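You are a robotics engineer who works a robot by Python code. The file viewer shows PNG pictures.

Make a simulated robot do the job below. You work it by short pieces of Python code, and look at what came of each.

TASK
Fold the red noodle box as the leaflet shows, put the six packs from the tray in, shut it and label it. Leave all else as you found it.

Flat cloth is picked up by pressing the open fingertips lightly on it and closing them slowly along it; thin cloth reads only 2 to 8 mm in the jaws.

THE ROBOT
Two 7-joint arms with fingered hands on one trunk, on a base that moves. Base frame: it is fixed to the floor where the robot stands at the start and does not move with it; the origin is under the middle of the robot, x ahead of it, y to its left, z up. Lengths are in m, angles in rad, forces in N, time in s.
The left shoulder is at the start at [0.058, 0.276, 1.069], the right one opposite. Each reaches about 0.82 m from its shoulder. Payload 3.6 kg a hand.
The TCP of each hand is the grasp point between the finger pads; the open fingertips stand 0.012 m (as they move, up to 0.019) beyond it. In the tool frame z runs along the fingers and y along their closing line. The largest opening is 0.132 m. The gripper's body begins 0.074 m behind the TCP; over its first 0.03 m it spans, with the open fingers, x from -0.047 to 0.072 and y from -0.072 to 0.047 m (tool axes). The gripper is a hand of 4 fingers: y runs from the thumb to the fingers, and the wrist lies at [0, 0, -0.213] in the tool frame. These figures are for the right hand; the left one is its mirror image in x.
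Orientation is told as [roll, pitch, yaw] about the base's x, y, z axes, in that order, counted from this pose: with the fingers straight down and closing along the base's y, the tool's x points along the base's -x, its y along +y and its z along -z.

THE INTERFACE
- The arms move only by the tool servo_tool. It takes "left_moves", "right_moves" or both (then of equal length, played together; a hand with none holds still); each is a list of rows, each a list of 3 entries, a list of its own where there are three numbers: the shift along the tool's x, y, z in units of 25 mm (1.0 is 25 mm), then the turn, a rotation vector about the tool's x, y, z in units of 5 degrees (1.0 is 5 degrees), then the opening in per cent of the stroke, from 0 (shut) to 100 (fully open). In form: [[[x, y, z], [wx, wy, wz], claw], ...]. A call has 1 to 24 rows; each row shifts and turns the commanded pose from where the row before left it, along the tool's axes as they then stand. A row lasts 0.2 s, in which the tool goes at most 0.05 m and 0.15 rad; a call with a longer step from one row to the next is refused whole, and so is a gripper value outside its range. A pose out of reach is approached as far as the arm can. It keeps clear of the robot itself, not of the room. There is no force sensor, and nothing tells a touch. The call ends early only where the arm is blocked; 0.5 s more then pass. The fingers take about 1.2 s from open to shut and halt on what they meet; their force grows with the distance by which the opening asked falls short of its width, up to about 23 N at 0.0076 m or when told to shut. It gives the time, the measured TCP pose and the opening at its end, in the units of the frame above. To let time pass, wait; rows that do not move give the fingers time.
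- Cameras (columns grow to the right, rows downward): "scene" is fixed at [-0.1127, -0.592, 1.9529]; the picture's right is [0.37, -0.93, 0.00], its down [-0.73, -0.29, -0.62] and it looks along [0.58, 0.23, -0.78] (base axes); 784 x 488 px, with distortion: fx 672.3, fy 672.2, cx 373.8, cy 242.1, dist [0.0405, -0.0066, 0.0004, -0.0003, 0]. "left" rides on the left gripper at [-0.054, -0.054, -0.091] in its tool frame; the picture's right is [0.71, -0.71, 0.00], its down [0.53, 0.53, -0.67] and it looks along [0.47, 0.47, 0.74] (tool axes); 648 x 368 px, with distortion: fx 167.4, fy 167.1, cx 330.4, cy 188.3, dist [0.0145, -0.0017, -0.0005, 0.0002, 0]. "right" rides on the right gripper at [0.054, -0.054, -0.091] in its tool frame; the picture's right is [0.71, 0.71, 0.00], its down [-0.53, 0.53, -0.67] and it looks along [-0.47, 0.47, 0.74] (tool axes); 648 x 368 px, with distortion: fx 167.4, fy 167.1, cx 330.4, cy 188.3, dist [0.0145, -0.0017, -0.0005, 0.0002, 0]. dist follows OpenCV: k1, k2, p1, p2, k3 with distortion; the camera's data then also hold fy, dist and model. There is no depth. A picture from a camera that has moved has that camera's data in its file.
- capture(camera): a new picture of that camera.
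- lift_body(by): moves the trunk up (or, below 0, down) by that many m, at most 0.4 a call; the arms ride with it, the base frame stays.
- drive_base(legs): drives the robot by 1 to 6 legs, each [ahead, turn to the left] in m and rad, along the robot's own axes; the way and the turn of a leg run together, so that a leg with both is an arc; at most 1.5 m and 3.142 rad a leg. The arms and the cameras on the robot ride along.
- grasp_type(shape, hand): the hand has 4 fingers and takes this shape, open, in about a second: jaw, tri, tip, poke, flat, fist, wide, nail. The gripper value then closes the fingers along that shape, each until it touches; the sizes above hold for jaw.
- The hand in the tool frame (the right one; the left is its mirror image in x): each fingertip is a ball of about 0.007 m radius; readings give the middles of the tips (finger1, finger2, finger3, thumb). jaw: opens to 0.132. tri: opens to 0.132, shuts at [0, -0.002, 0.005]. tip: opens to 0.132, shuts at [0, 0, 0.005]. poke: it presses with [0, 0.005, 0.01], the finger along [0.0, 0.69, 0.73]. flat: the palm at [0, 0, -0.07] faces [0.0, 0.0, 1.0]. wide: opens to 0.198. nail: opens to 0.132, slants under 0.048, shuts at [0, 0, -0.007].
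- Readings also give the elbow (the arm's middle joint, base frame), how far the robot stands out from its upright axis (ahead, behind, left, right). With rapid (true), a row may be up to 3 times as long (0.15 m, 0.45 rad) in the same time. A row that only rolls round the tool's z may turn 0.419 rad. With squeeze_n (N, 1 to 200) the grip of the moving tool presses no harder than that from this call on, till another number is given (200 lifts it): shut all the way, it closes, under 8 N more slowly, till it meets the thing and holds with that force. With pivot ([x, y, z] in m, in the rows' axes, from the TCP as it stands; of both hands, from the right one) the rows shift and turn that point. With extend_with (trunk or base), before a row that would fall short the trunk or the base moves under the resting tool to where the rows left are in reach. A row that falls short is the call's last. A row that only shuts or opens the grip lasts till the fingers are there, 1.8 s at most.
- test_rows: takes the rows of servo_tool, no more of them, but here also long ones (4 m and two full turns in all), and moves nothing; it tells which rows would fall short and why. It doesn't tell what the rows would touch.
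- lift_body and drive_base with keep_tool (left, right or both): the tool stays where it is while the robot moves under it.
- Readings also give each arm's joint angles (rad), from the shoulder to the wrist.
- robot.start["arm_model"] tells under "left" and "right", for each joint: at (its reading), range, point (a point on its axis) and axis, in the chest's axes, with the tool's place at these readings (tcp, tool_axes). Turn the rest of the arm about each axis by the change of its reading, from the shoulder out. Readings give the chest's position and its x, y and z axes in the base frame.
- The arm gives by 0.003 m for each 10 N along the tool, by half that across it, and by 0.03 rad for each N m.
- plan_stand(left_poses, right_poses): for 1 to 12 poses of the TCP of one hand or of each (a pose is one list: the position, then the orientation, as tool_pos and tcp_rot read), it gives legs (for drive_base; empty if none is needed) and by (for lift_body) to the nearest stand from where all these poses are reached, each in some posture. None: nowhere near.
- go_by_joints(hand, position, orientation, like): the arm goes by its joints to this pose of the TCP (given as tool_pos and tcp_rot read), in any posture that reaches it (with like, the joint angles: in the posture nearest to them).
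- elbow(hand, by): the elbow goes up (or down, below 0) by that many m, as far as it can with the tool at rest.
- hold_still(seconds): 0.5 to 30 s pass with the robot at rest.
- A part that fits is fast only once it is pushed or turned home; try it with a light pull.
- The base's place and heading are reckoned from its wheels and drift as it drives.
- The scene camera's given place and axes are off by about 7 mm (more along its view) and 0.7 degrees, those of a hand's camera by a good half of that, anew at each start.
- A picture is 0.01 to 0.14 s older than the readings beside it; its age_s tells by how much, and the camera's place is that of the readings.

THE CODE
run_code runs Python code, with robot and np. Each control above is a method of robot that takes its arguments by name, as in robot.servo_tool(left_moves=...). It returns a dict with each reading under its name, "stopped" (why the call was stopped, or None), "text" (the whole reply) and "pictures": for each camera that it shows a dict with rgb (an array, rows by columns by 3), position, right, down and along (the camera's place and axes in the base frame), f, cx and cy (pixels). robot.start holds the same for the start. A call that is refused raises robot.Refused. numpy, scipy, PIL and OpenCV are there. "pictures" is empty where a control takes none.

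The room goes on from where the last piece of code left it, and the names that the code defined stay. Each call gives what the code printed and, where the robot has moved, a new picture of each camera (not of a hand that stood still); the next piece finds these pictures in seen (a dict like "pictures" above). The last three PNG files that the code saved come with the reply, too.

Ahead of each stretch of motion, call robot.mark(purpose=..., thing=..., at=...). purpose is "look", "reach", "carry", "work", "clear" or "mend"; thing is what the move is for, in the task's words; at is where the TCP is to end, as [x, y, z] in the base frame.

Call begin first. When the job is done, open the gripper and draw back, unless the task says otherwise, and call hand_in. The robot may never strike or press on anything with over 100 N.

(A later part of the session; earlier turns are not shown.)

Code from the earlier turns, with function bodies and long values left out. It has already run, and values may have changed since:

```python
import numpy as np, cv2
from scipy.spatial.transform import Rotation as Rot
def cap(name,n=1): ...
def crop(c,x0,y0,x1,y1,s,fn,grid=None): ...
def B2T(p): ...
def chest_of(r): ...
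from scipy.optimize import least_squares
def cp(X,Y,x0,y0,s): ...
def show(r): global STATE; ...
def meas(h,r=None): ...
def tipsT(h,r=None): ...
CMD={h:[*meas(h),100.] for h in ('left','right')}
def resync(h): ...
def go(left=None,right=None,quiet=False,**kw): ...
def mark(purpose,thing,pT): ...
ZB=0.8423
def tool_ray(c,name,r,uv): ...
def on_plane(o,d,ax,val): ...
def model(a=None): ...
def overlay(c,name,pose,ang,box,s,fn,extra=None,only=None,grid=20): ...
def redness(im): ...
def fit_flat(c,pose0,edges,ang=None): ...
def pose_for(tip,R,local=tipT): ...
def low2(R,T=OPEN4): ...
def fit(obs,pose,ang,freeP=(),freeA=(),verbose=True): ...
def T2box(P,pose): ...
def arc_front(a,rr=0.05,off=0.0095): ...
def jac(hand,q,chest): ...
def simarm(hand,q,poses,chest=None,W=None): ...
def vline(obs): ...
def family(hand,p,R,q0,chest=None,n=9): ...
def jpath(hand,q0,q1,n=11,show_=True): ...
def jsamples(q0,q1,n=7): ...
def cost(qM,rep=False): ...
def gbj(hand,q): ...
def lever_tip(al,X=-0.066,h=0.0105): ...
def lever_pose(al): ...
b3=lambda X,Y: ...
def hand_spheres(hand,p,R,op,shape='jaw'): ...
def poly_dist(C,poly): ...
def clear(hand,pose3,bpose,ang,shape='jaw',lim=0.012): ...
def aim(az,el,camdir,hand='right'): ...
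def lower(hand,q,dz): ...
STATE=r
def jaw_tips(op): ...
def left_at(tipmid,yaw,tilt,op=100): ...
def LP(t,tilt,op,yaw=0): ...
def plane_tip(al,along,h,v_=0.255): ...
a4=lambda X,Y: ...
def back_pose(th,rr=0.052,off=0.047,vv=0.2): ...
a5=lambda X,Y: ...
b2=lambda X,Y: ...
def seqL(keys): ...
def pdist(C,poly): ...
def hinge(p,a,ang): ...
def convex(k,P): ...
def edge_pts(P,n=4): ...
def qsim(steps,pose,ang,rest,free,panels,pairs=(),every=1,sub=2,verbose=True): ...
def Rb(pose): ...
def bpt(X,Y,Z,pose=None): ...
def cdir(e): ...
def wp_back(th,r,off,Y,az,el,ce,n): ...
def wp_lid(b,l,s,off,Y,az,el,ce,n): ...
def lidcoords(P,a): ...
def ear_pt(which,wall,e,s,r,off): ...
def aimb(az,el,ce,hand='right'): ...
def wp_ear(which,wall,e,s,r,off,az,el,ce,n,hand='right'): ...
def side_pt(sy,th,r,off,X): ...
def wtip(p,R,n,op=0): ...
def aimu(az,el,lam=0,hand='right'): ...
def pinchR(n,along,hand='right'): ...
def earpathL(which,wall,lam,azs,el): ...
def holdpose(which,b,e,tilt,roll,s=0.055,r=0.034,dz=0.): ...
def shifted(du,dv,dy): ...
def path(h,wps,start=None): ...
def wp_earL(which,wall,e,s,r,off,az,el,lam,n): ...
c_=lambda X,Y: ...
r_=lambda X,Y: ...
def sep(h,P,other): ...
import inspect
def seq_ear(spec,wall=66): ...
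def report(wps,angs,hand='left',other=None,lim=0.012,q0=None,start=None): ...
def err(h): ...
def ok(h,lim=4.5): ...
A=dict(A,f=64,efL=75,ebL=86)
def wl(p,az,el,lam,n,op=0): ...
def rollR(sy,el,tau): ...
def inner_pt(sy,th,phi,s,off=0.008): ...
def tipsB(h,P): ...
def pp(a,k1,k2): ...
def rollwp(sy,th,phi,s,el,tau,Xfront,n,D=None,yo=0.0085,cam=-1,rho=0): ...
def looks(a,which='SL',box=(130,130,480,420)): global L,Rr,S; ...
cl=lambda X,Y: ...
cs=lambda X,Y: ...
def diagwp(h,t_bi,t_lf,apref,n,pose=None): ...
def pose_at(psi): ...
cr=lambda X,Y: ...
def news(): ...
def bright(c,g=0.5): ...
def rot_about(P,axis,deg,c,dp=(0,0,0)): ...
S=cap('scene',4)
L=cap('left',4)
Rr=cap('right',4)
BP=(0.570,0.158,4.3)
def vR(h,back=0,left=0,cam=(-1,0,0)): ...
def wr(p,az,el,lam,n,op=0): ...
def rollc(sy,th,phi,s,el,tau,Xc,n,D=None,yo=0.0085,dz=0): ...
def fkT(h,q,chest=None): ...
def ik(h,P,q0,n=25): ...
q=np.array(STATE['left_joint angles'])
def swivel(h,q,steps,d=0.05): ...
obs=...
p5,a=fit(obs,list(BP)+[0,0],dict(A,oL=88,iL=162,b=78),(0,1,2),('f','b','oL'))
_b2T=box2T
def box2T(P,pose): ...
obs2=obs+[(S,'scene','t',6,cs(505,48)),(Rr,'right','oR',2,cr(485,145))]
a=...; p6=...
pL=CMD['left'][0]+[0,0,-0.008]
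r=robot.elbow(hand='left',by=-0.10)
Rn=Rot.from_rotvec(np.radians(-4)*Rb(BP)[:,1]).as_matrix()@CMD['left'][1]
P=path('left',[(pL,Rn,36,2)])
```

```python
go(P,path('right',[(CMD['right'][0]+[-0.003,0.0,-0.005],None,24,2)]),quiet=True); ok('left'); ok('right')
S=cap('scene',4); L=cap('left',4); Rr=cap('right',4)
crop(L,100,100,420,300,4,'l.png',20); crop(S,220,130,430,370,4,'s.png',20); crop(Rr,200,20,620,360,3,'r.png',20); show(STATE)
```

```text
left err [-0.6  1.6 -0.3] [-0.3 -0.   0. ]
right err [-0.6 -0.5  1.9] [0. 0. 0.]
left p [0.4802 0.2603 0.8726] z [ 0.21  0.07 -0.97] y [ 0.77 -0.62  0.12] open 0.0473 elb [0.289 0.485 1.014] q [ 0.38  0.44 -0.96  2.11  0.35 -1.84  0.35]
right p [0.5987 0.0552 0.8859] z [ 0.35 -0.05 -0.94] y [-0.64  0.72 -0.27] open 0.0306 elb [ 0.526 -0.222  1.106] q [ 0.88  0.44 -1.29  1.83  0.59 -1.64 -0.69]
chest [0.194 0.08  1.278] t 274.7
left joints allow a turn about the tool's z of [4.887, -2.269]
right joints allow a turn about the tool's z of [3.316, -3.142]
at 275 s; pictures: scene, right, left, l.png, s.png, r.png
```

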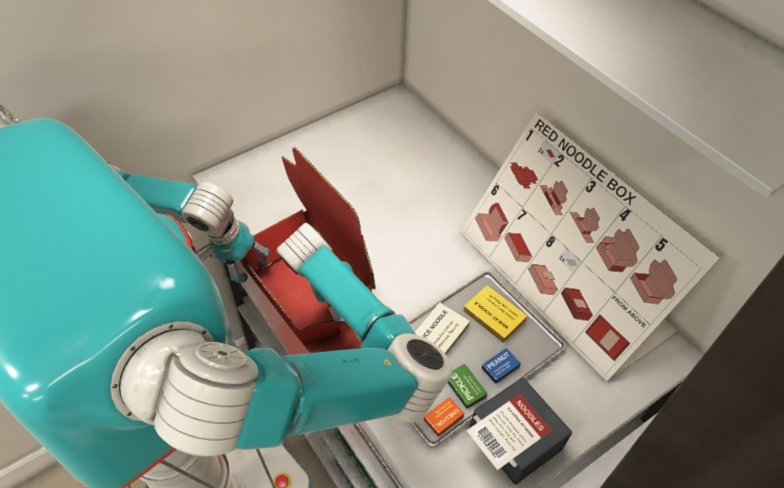

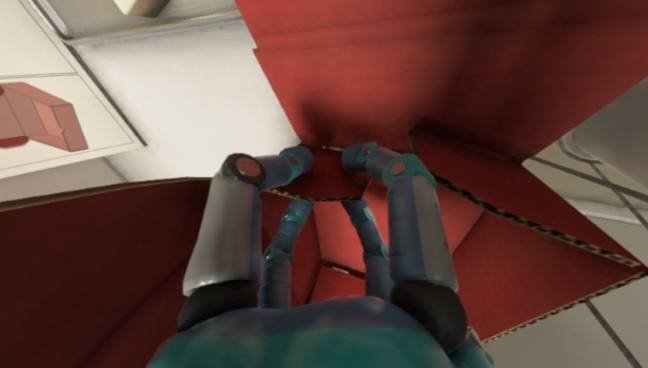

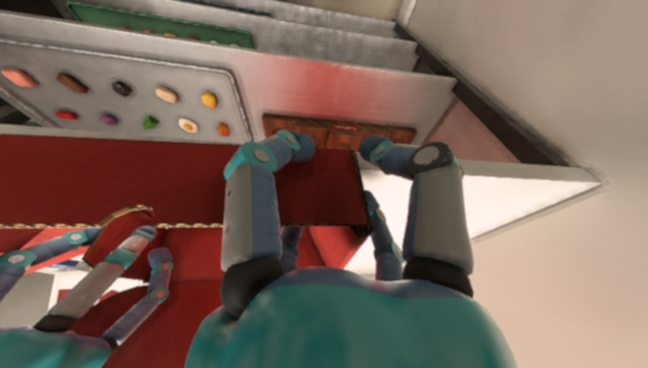

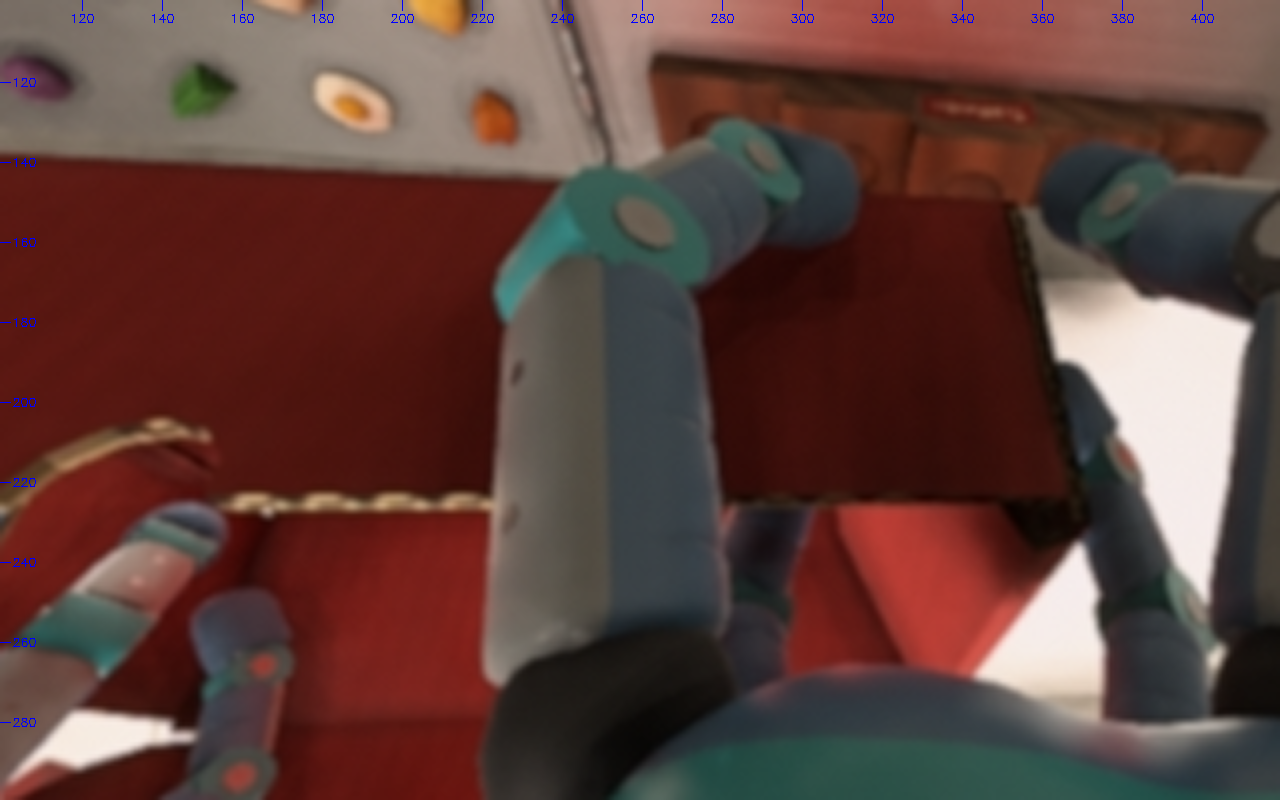

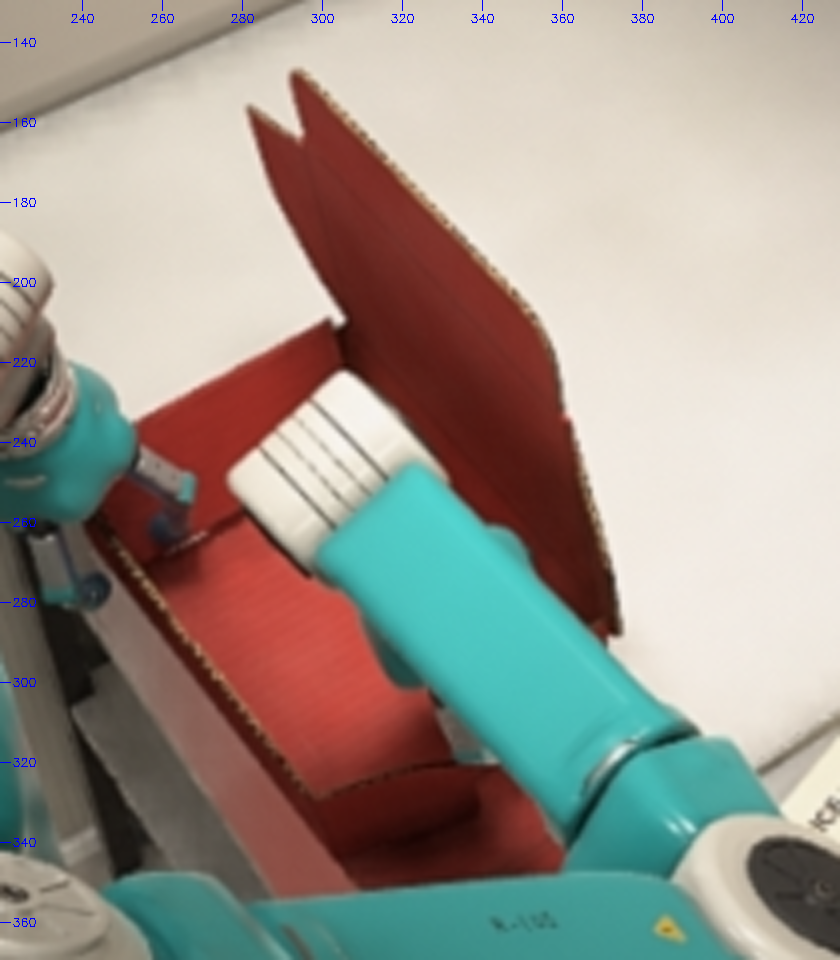

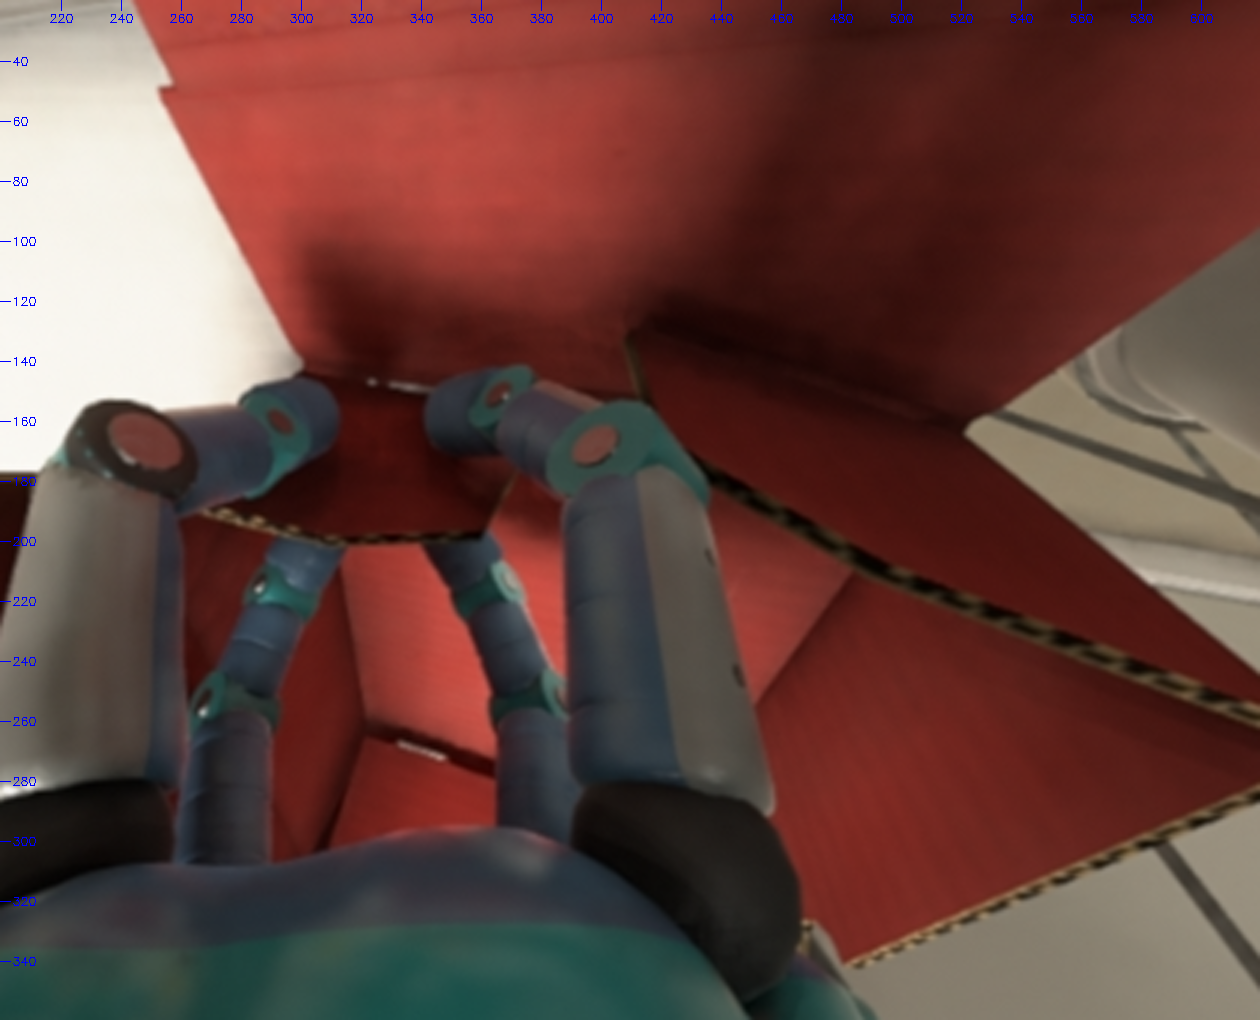

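```python
S44,L44,R44=S,L,Rr
cl4=lambda X,Y:cp(X,Y,100,100,4); cs4=lambda X,Y:cp(X,Y,220,130,4); cr3=lambda X,Y:cp(X,Y,200,20,3)
obs=[(L,'left','f',6,cl4(1008,202)),(L,'left','f',('e',6),cl4(20,156)),(L,'left','f',('e',6),cl4(500,180)),(L,'left','f',('e',4),cl4(300,503)),(L,'left','f',('e',4),cl4(850,502)),(L,'left','oL',1,cl4(1084,520)),(L,'left','base',1,cl4(268,512)),
     (S,'scene','dL',4,cs4(247,105)),(S,'scene','oL',2,cs4(329,320)),(S,'scene','f',1,cs4(313,800)),(S,'scene','f',('e',4),cs4(150,598)),(S,'scene','l',1,cs4(568,418)),
     (Rr,'right','base',1,cr3(302,368)),(Rr,'right','base',0,cr3(966,427)),(Rr,'right','oR',2,cr3(160,90)),(Rr,'right','base',2,cr3(364,722)),(Rr,'right','f',('e',1),cr3(1100,850))]
p6,a=fit(obs,list(BP)+[0,0,0],dict(A,oL=88,iL=162,b=78),(0,1,2,3,4,5),('f','b','oL','oR'))
print((box2T(model(a)['base'],p6)-[0,0,ZB]).round(4))
p5,a5=fit(obs,list(BP)+[0,0],dict(A,oL=88,iL=162,b=78),(0,1,2),('f','b','oL','oR'))
print(T2box(tipsT('left'),p5[:3]).round(3),T2box(tipsT('right'),p5[:3]).round(3))
```

```text
pose [ 5.6050e-01  1.6090e-01  1.8418e+00  1.3000e-03 -2.0000e-04 -7.8950e-01] {'f': 86.2, 'b': 79.4, 'oL': 87.6, 'oR': 25.2} res 3.2
[[ 0.4861  0.0425  0.0014]
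 [ 0.6424  0.0475  0.0014]
 [ 0.6349  0.2793 -0.0018]
 [ 0.4786  0.2743 -0.0018]]
pose [0.5599 0.161  2.2259 0.     0.    ] {'f': 85.5, 'b': 79.4, 'oL': 87.1, 'oR': 25.9} res 4.2
[[-0.094  0.079  0.019]
 [-0.053  0.083  0.029]
 [-0.055  0.126  0.032]
 [-0.097  0.122  0.022]] [[ 0.021 -0.123  0.033]
 [ 0.023 -0.091  0.033]
 [ 0.052 -0.092  0.044]
 [ 0.051 -0.124  0.044]]
at 275 s; pictures: none, as the robot has not moved
```

```python
BP=(0.5603,0.161,2.0); A.update(f=86,b=79.4,oL=87.5,iL=160,oR=25.5,efR=78)
pm,Rm=meas('right')
def hres(x):
    p,R=holdpose('ebR',79.4,x[0],31,0,x[1],x[2]); return np.r_[(p-pm)*1000,np.degrees(Rot.from_matrix(R@Rm.T).as_rotvec())]
s_=least_squares(hres,[94,0.05,0.03]); print(s_.x.round(4),s_.fun.round(1)); e0,s0,r0=s_.x
arc=[holdpose('ebR',b,e,31,0,s0,r0,dz)+(0,n) for b,e,dz,n in ((85,102,-0.002,2),(91,111,-0.002,2))]
for w,b,e in zip(arc,(85,91),(102,111)): print(clear('right',w[:3],BP,dict(A,b=b,ebR=e,efR=85),lim=0.015),sep('right',w[:3],CMD['left']))
print([(q.round(2),e.round(2)) for q,e in simarm('right',STATE['right_joint angles'],path('right',arc))][-1])
mark('mend','back wall of the box',arc[-1][0])
go(None,path('right',[(None,None,0,1)]),quiet=True); print(STATE['right_opening'],STATE['right_fingertips'])
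go(None,path('right',arc),quiet=True); ok('right',6); ok('left')
looks(dict(A,b=91,ebR=111),'SLR')
```

```text
[9.51321e+01 4.83000e-02 3.06000e-02] [-0.1 -1.4  0.   1.2 -0.1 -1.5]
{'efR': 'f1 -9', 'ebR': 'f3 -4'} 0.066
{'efR': 'f1 2', 'ebR': 'f3 -4'} 0.039
(array([ 0.83,  0.29, -1.35,  1.74,  0.34, -1.8 , -0.36]), array([ 0.51, -0.18,  1.08]))
0.0068 [[0.0108, -0.0005, 0.0057], [-0.0001, 0.013, 0.0062], [-0.0124, 0.0002, 0.0052], [-0.0006, -0.0107, 0.0058]]
right err [0.4 0.3 2.8] [ 0.1 -0.1 -0.2]
left err [-0.8  1.2  0.1] [-0.3 -0.   0. ]
at 277 s; pictures: scene, right, s.png, l.png, r.png
```

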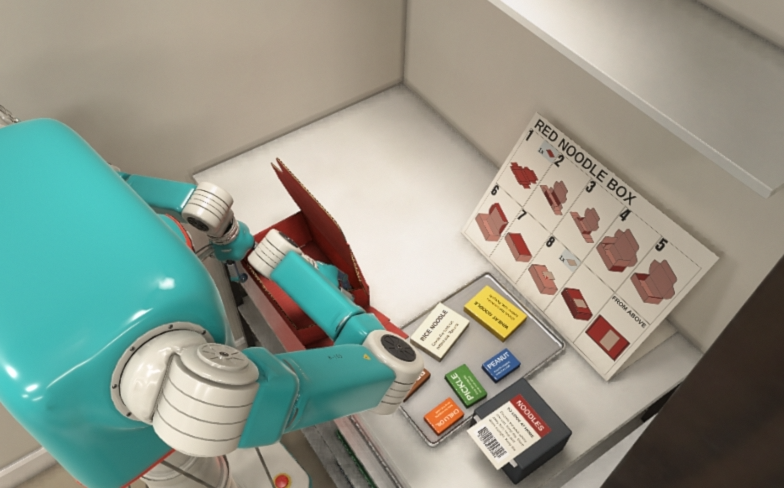

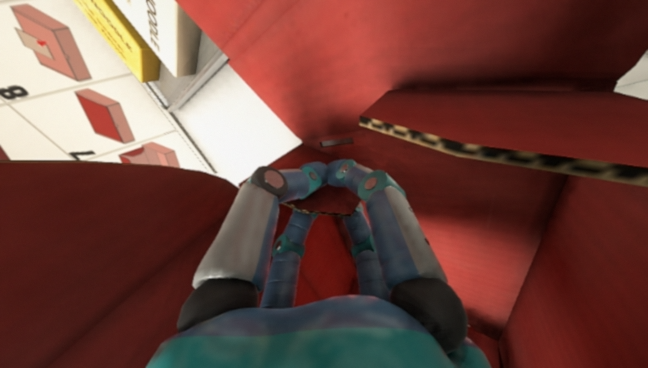

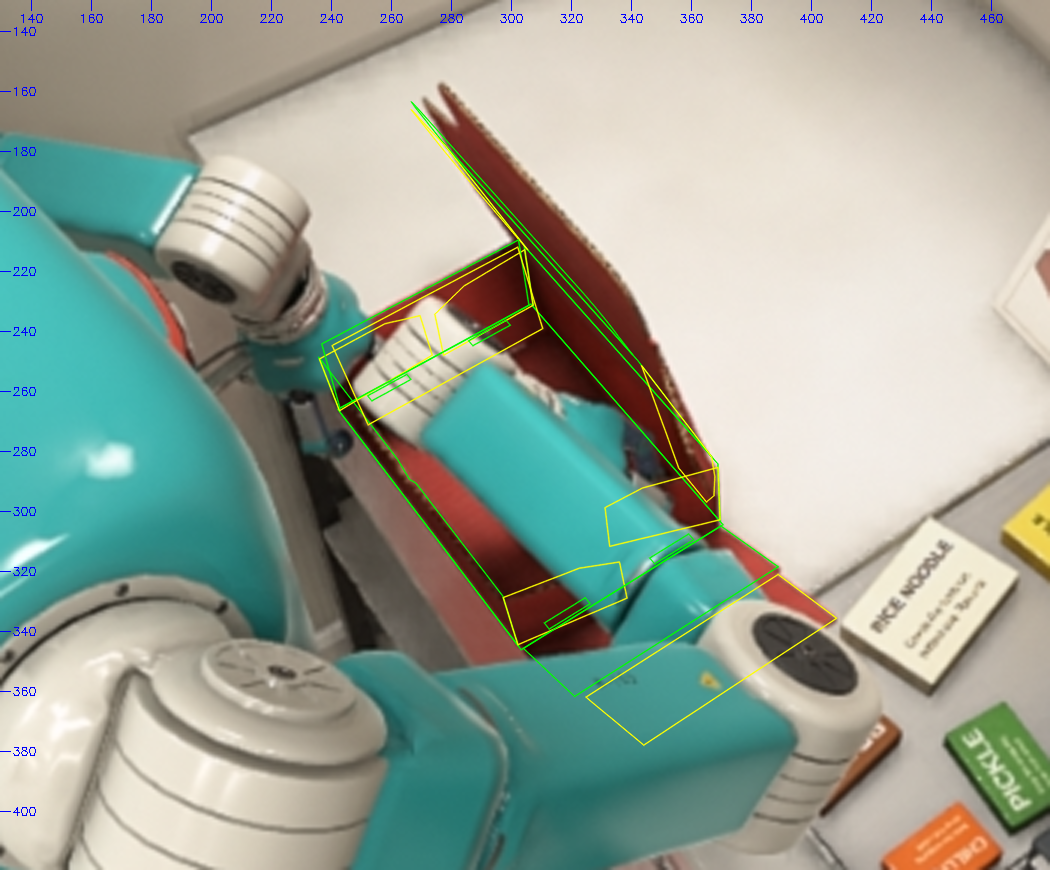

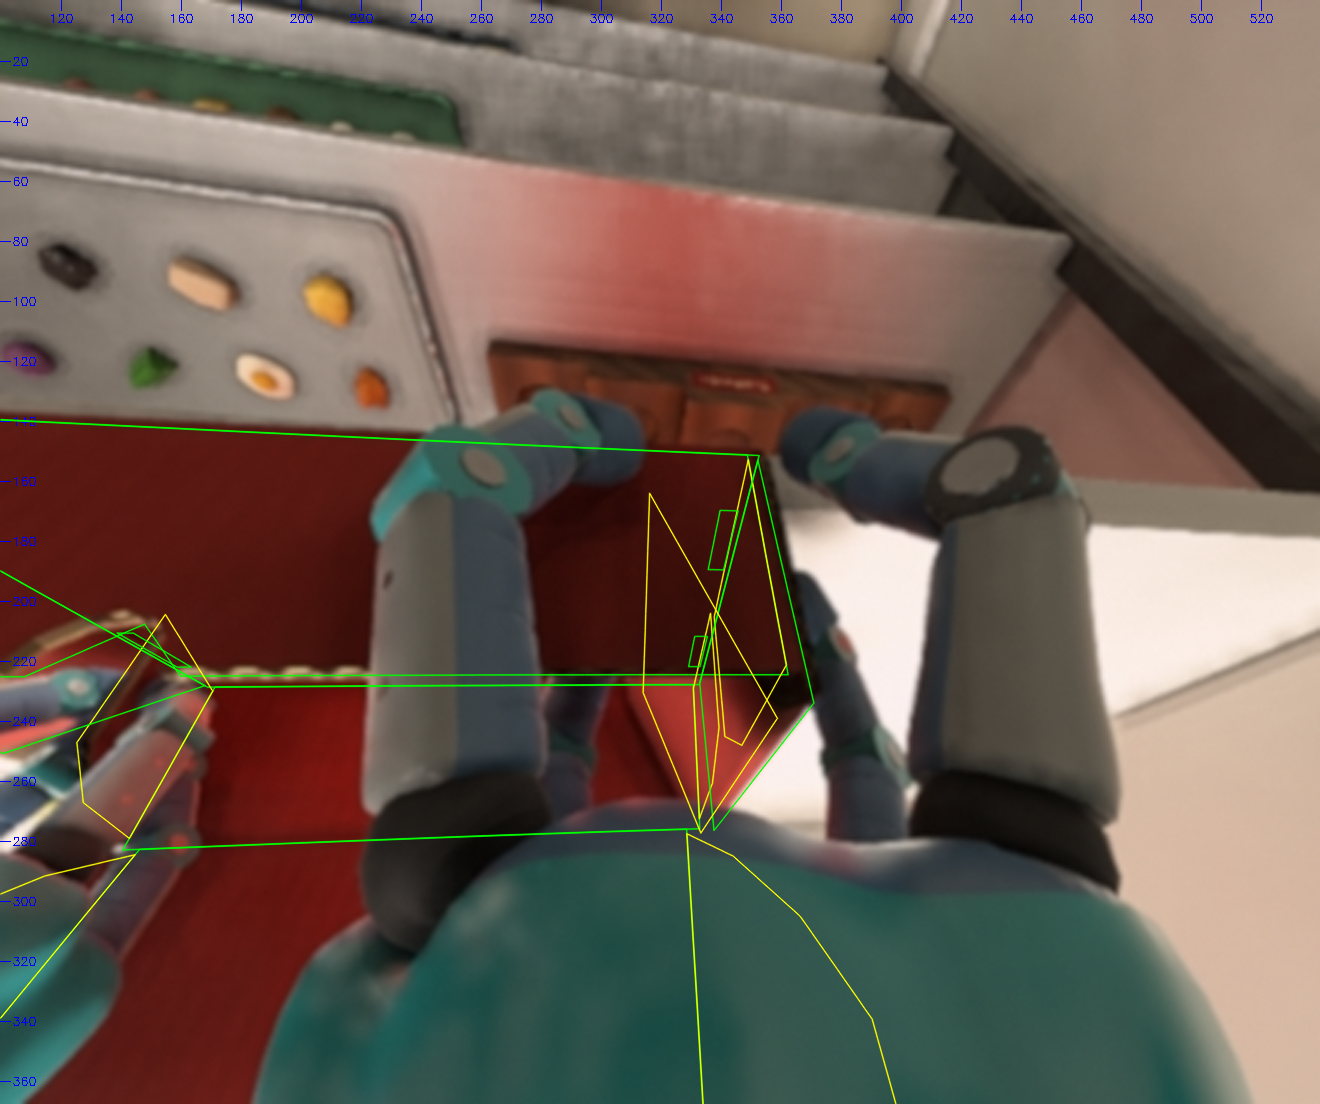

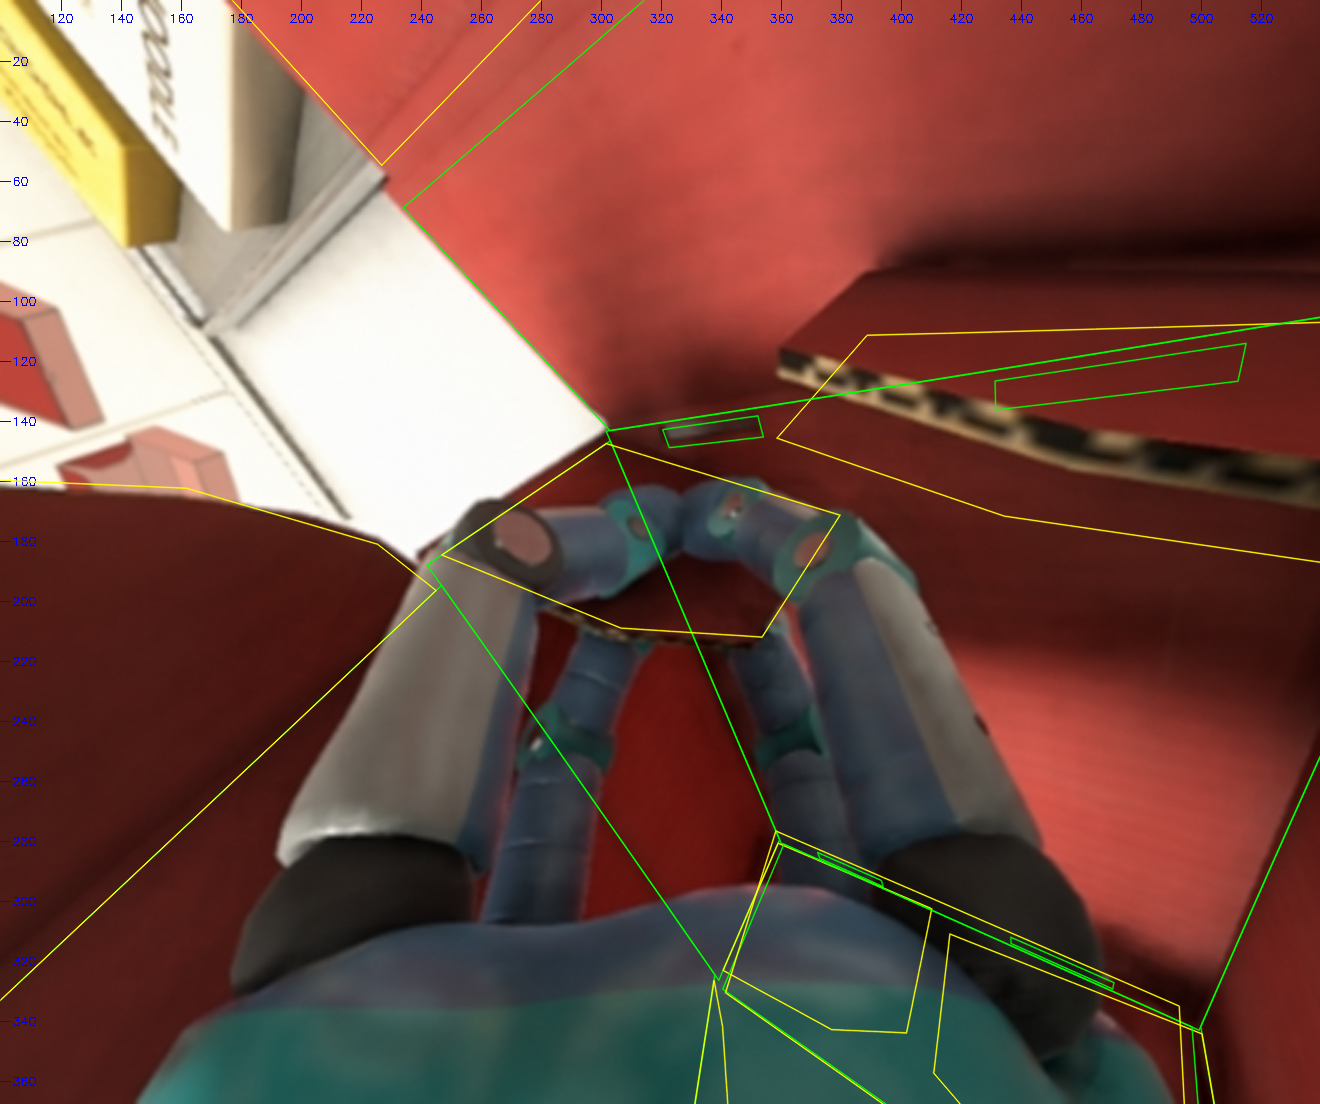

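```python
A.update(b=89,ebR=111)
Xb=Rb(BP)[:,0]
R0_=CMD['left'][1]
w1=(bpt(-0.0785,0.1105,0.027)-R0_[:,2]*0.005,R0_,0,2)
c=bpt(-0.066,0.113,0.030); w2=rot_about(w1,Xb,-9,c,Rb(BP)@[0,0.002,0.002])+(0,3)
P=path('left',[w1,w2,(None,None,0,1)]); P=[(p,R,0) for p,R,o in P]
sa=simarm('left',STATE['left_joint angles'],P); print([(q[5].round(2),e[1].round(3)) for q,e in sa])
mark('mend','left inner wall of the box',w2[0])
go(P,path('right',[holdpose('ebR',93,112,31,0,s0,r0,-0.002)+(0,2)]),quiet=True); news(); ok('left'); ok('right',6)
print(STATE['left_opening'],T2box(tipsT('left'),BP).round(3),STATE['left_fingertips'])
looks(dict(A,oL=90,iL=180),'SL')
```

```text
[(np.float64(-1.84), np.float64(0.488)), (np.float64(-1.84), np.float64(0.493)), (np.float64(-1.79), np.float64(0.5)), (np.float64(-1.74), np.float64(0.506)), (np.float64(-1.69), np.float64(0.513)), (np.float64(-1.69), np.float64(0.513))]
left err [-0.1 -0.   0.4] [-0.1 -0.1  0. ]
right err [-1.7 -1.7  4.2] [-0.1 -0.1 -0.2]
0.0198 [[-0.086  0.103  0.03 ]
 [-0.058  0.095  0.036]
 [-0.063  0.133  0.033]
 [-0.085  0.118  0.028]] [[-0.0114, 0.0001, 0.0044], [0.0005, 0.0275, 0.005], [0.0261, -0.0012, 0.0039], [0.0, -0.0091, 0.0051]]
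at 279 s; pictures: scene, left, s.png, l.png
```

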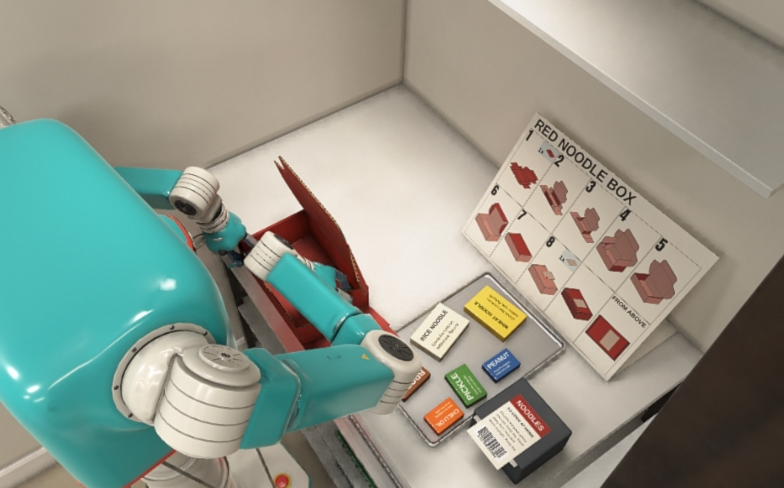

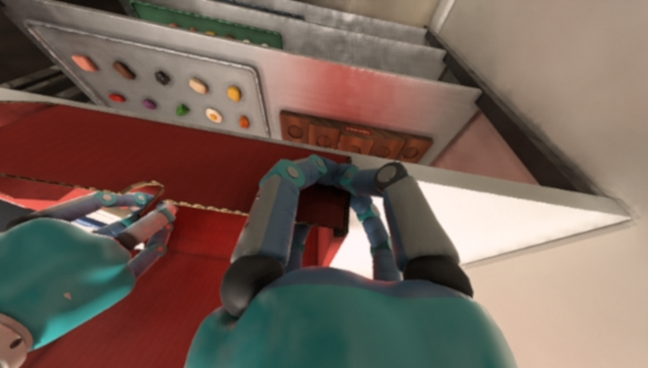

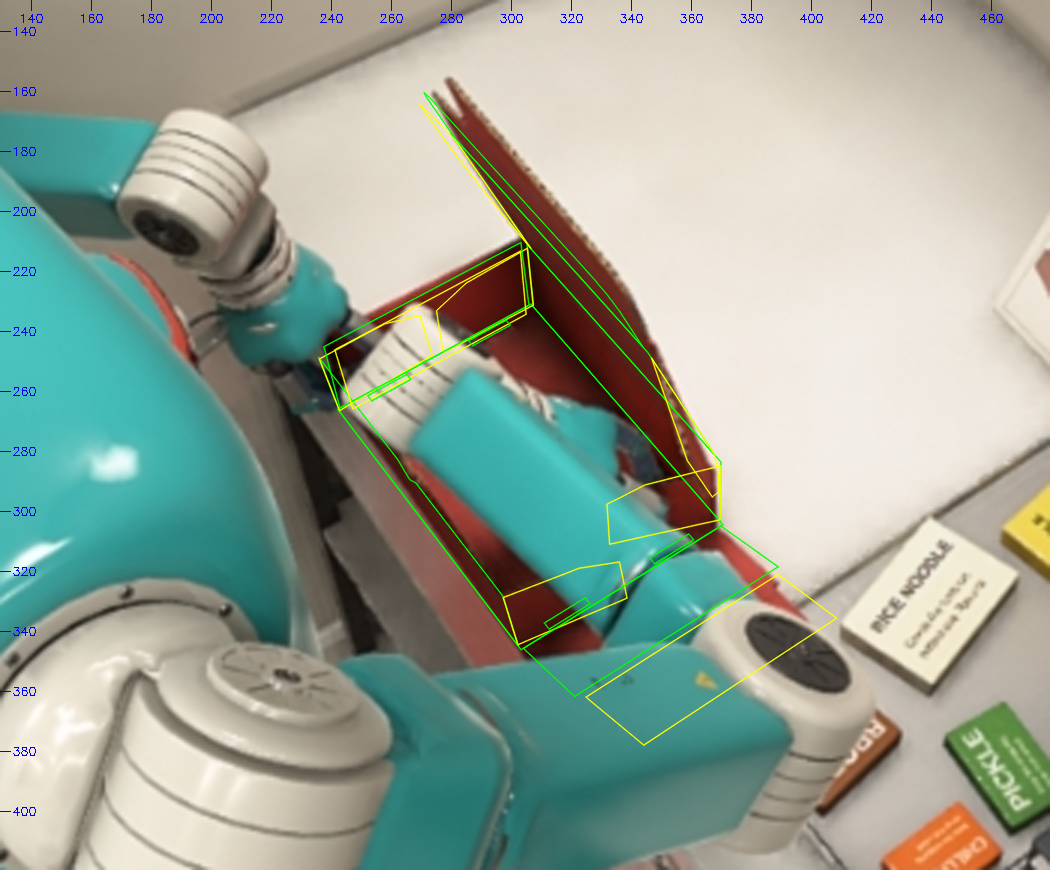

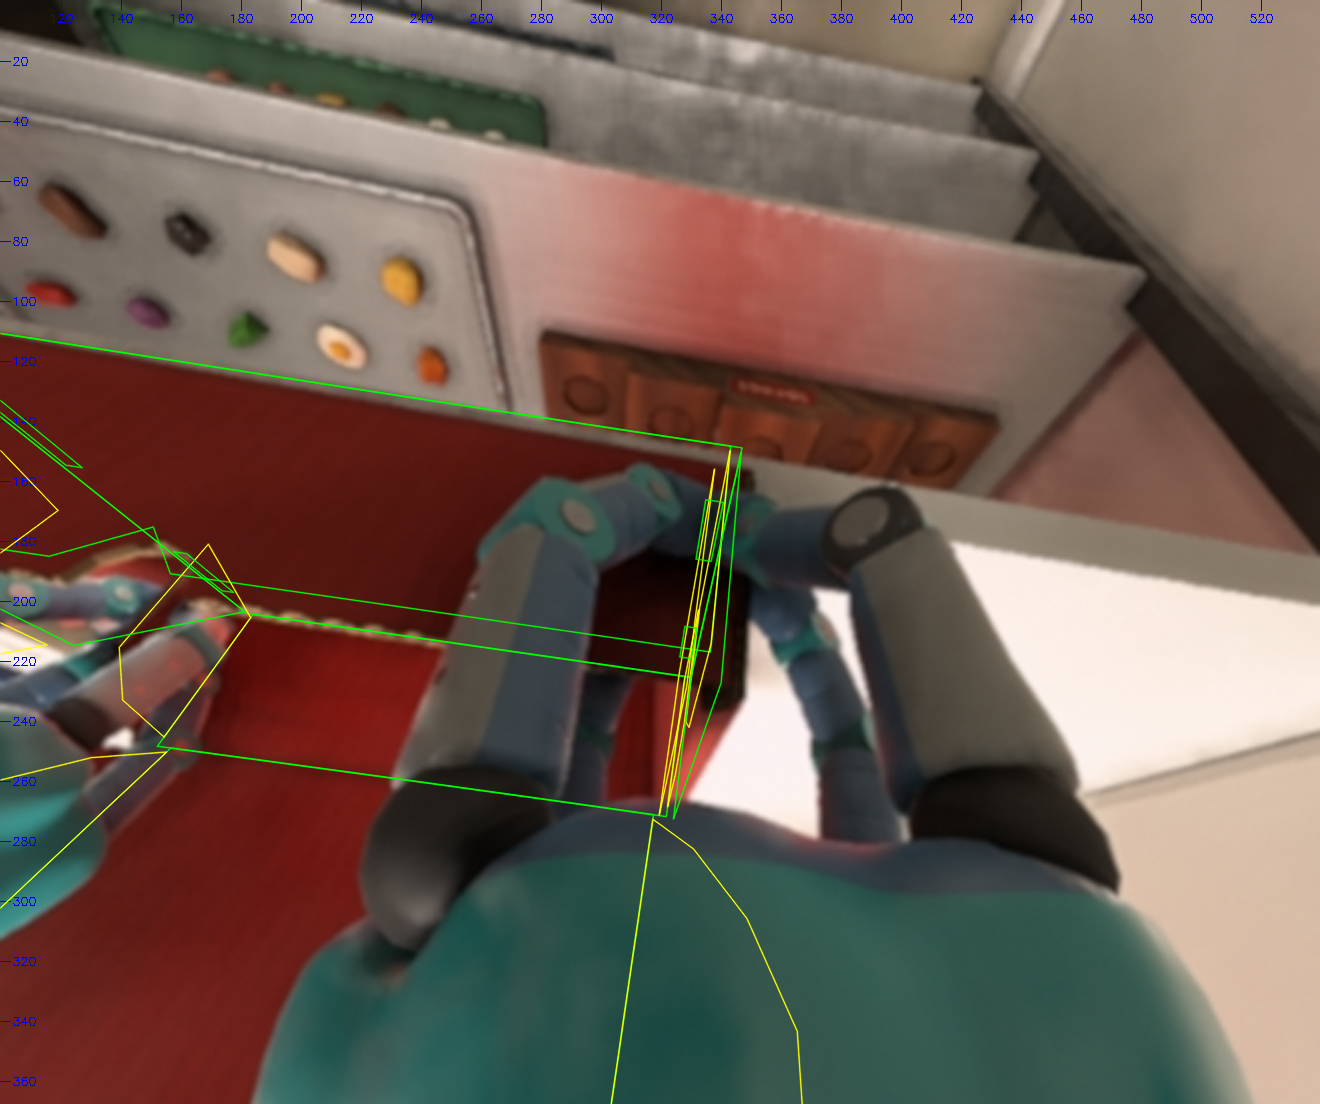

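```python
go(path('left',[(None,None,0,1)]),None,quiet=True); news(); ok('left'); ok('right',6)
print(STATE['left_opening'],T2box(tipsT('left'),BP).round(3),STATE['left_fingertips'],B2T(STATE['left_elbow']).round(3),STATE['left_joint angles'])
L=cap('left',6); crop(bright(L,0.5),280,140,400,290,7,'l.png',10); S=cap('scene',4); crop(bright(S,0.7),220,190,330,300,9,'s.png',20)
```

```text
left err [ 0.7  0.7 -1.3] [-0.  -0.1  0.3]
right err [-1.9 -1.8  4.2] [-0.1 -0.1 -0.2]
0.0182 [[-0.082  0.109  0.031]
 [-0.07   0.105  0.037]
 [-0.065  0.129  0.032]
 [-0.081  0.115  0.03 ]] [[-0.0056, -0.0001, 0.0017], [-0.0002, 0.0125, -0.0008], [0.0206, 0.0007, 0.0024], [0.0005, -0.0033, 0.002]] [0.262 0.516 1.018] [0.295, 0.541, -0.853, 2.183, 0.457, -1.695, 0.307]
at 279 s; pictures: scene, l.png, s.png
```

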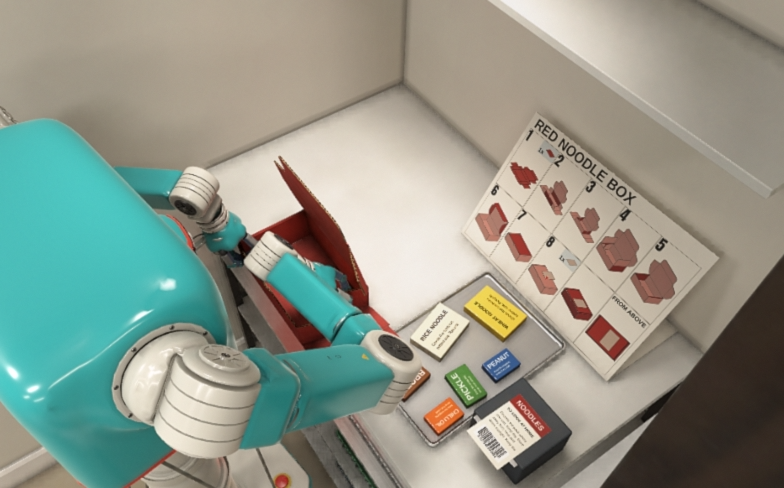

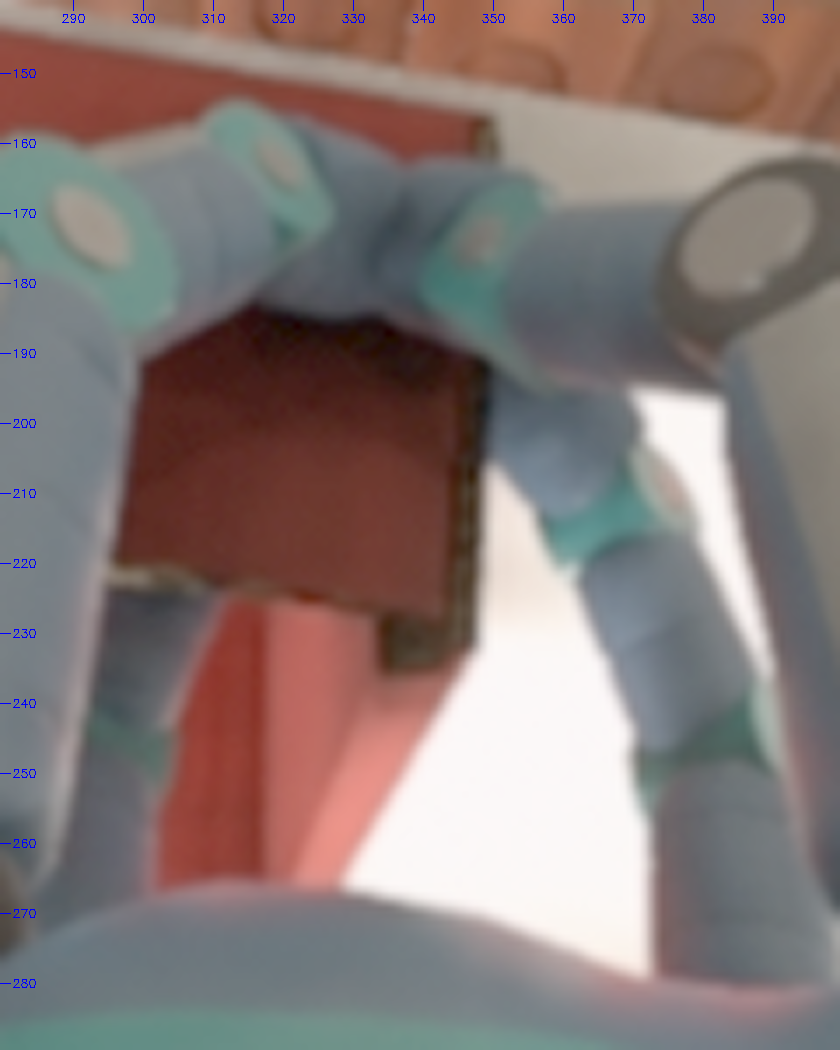

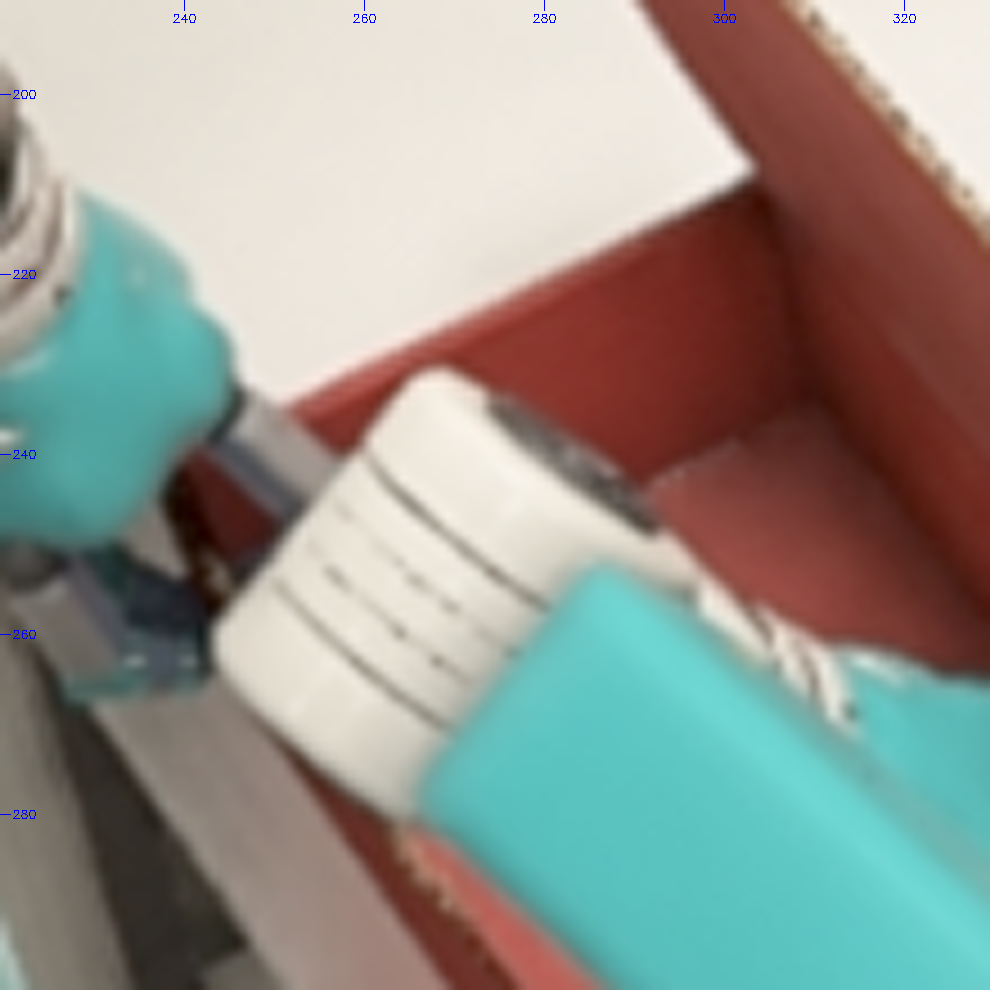

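```python
def safeL(P,vmax=0.50,q6=1.93):
    sa=simarm('left',STATE['left_joint angles'],P); v=[e[1] for q,e in sa]; m=max(abs(q[5]) for q,e in sa); v0=B2T(STATE['left_elbow'])[1]
    good=max(v)<=max(vmax,v0+0.001) and m<q6 and max(q[3] for q,e in sa)<2.42 and min(q[1] for q,e in sa)>-0.33
    print('left elbow v max %.3f end %.3f |q6| max %.2f'%(max(v),v[-1],m),'q end',sa[-1][0].round(2),'OK' if good else 'NOT OK'); return good
tt=tipsT('left'); c=(tt[1]+tt[2])/2
P=path('left',[rot_about(CMD['left'],Xb,12,c,(0,0,-0.005))+(0,4)])
if safeL(P):
    go(P,None,quiet=True); news(); ok('left'); ok('right',6)
print(STATE['left_opening'],T2box(tipsT('left'),BP).round(3),B2T(STATE['left_elbow']).round(3),STATE['left_joint angles'])
L=cap('left',6); crop(bright(L,0.5),280,140,400,290,7,'l.png',10); S=cap('scene',6); crop(bright(S,0.7),220,190,330,300,9,'s.png',20)
```

```text
left elbow v max 0.507 end 0.488 |q6| max 1.87 q end [ 0.38  0.46 -0.98  2.11  0.33 -1.87  0.35] OK
left err [-0.6  0.6  3.7] [-0.7 -0.5  0.3]
right err [-0.8  0.4  4.5] [-0.3 -0.4 -0.3]
0.0185 [[-0.083  0.109  0.029]
 [-0.071  0.105  0.034]
 [-0.067  0.129  0.034]
 [-0.082  0.115  0.031]] [0.288 0.491 1.016] [0.379, 0.459, -0.97, 2.131, 0.332, -1.881, 0.358]
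at 281 s; pictures: scene, left, l.png, s.png
```

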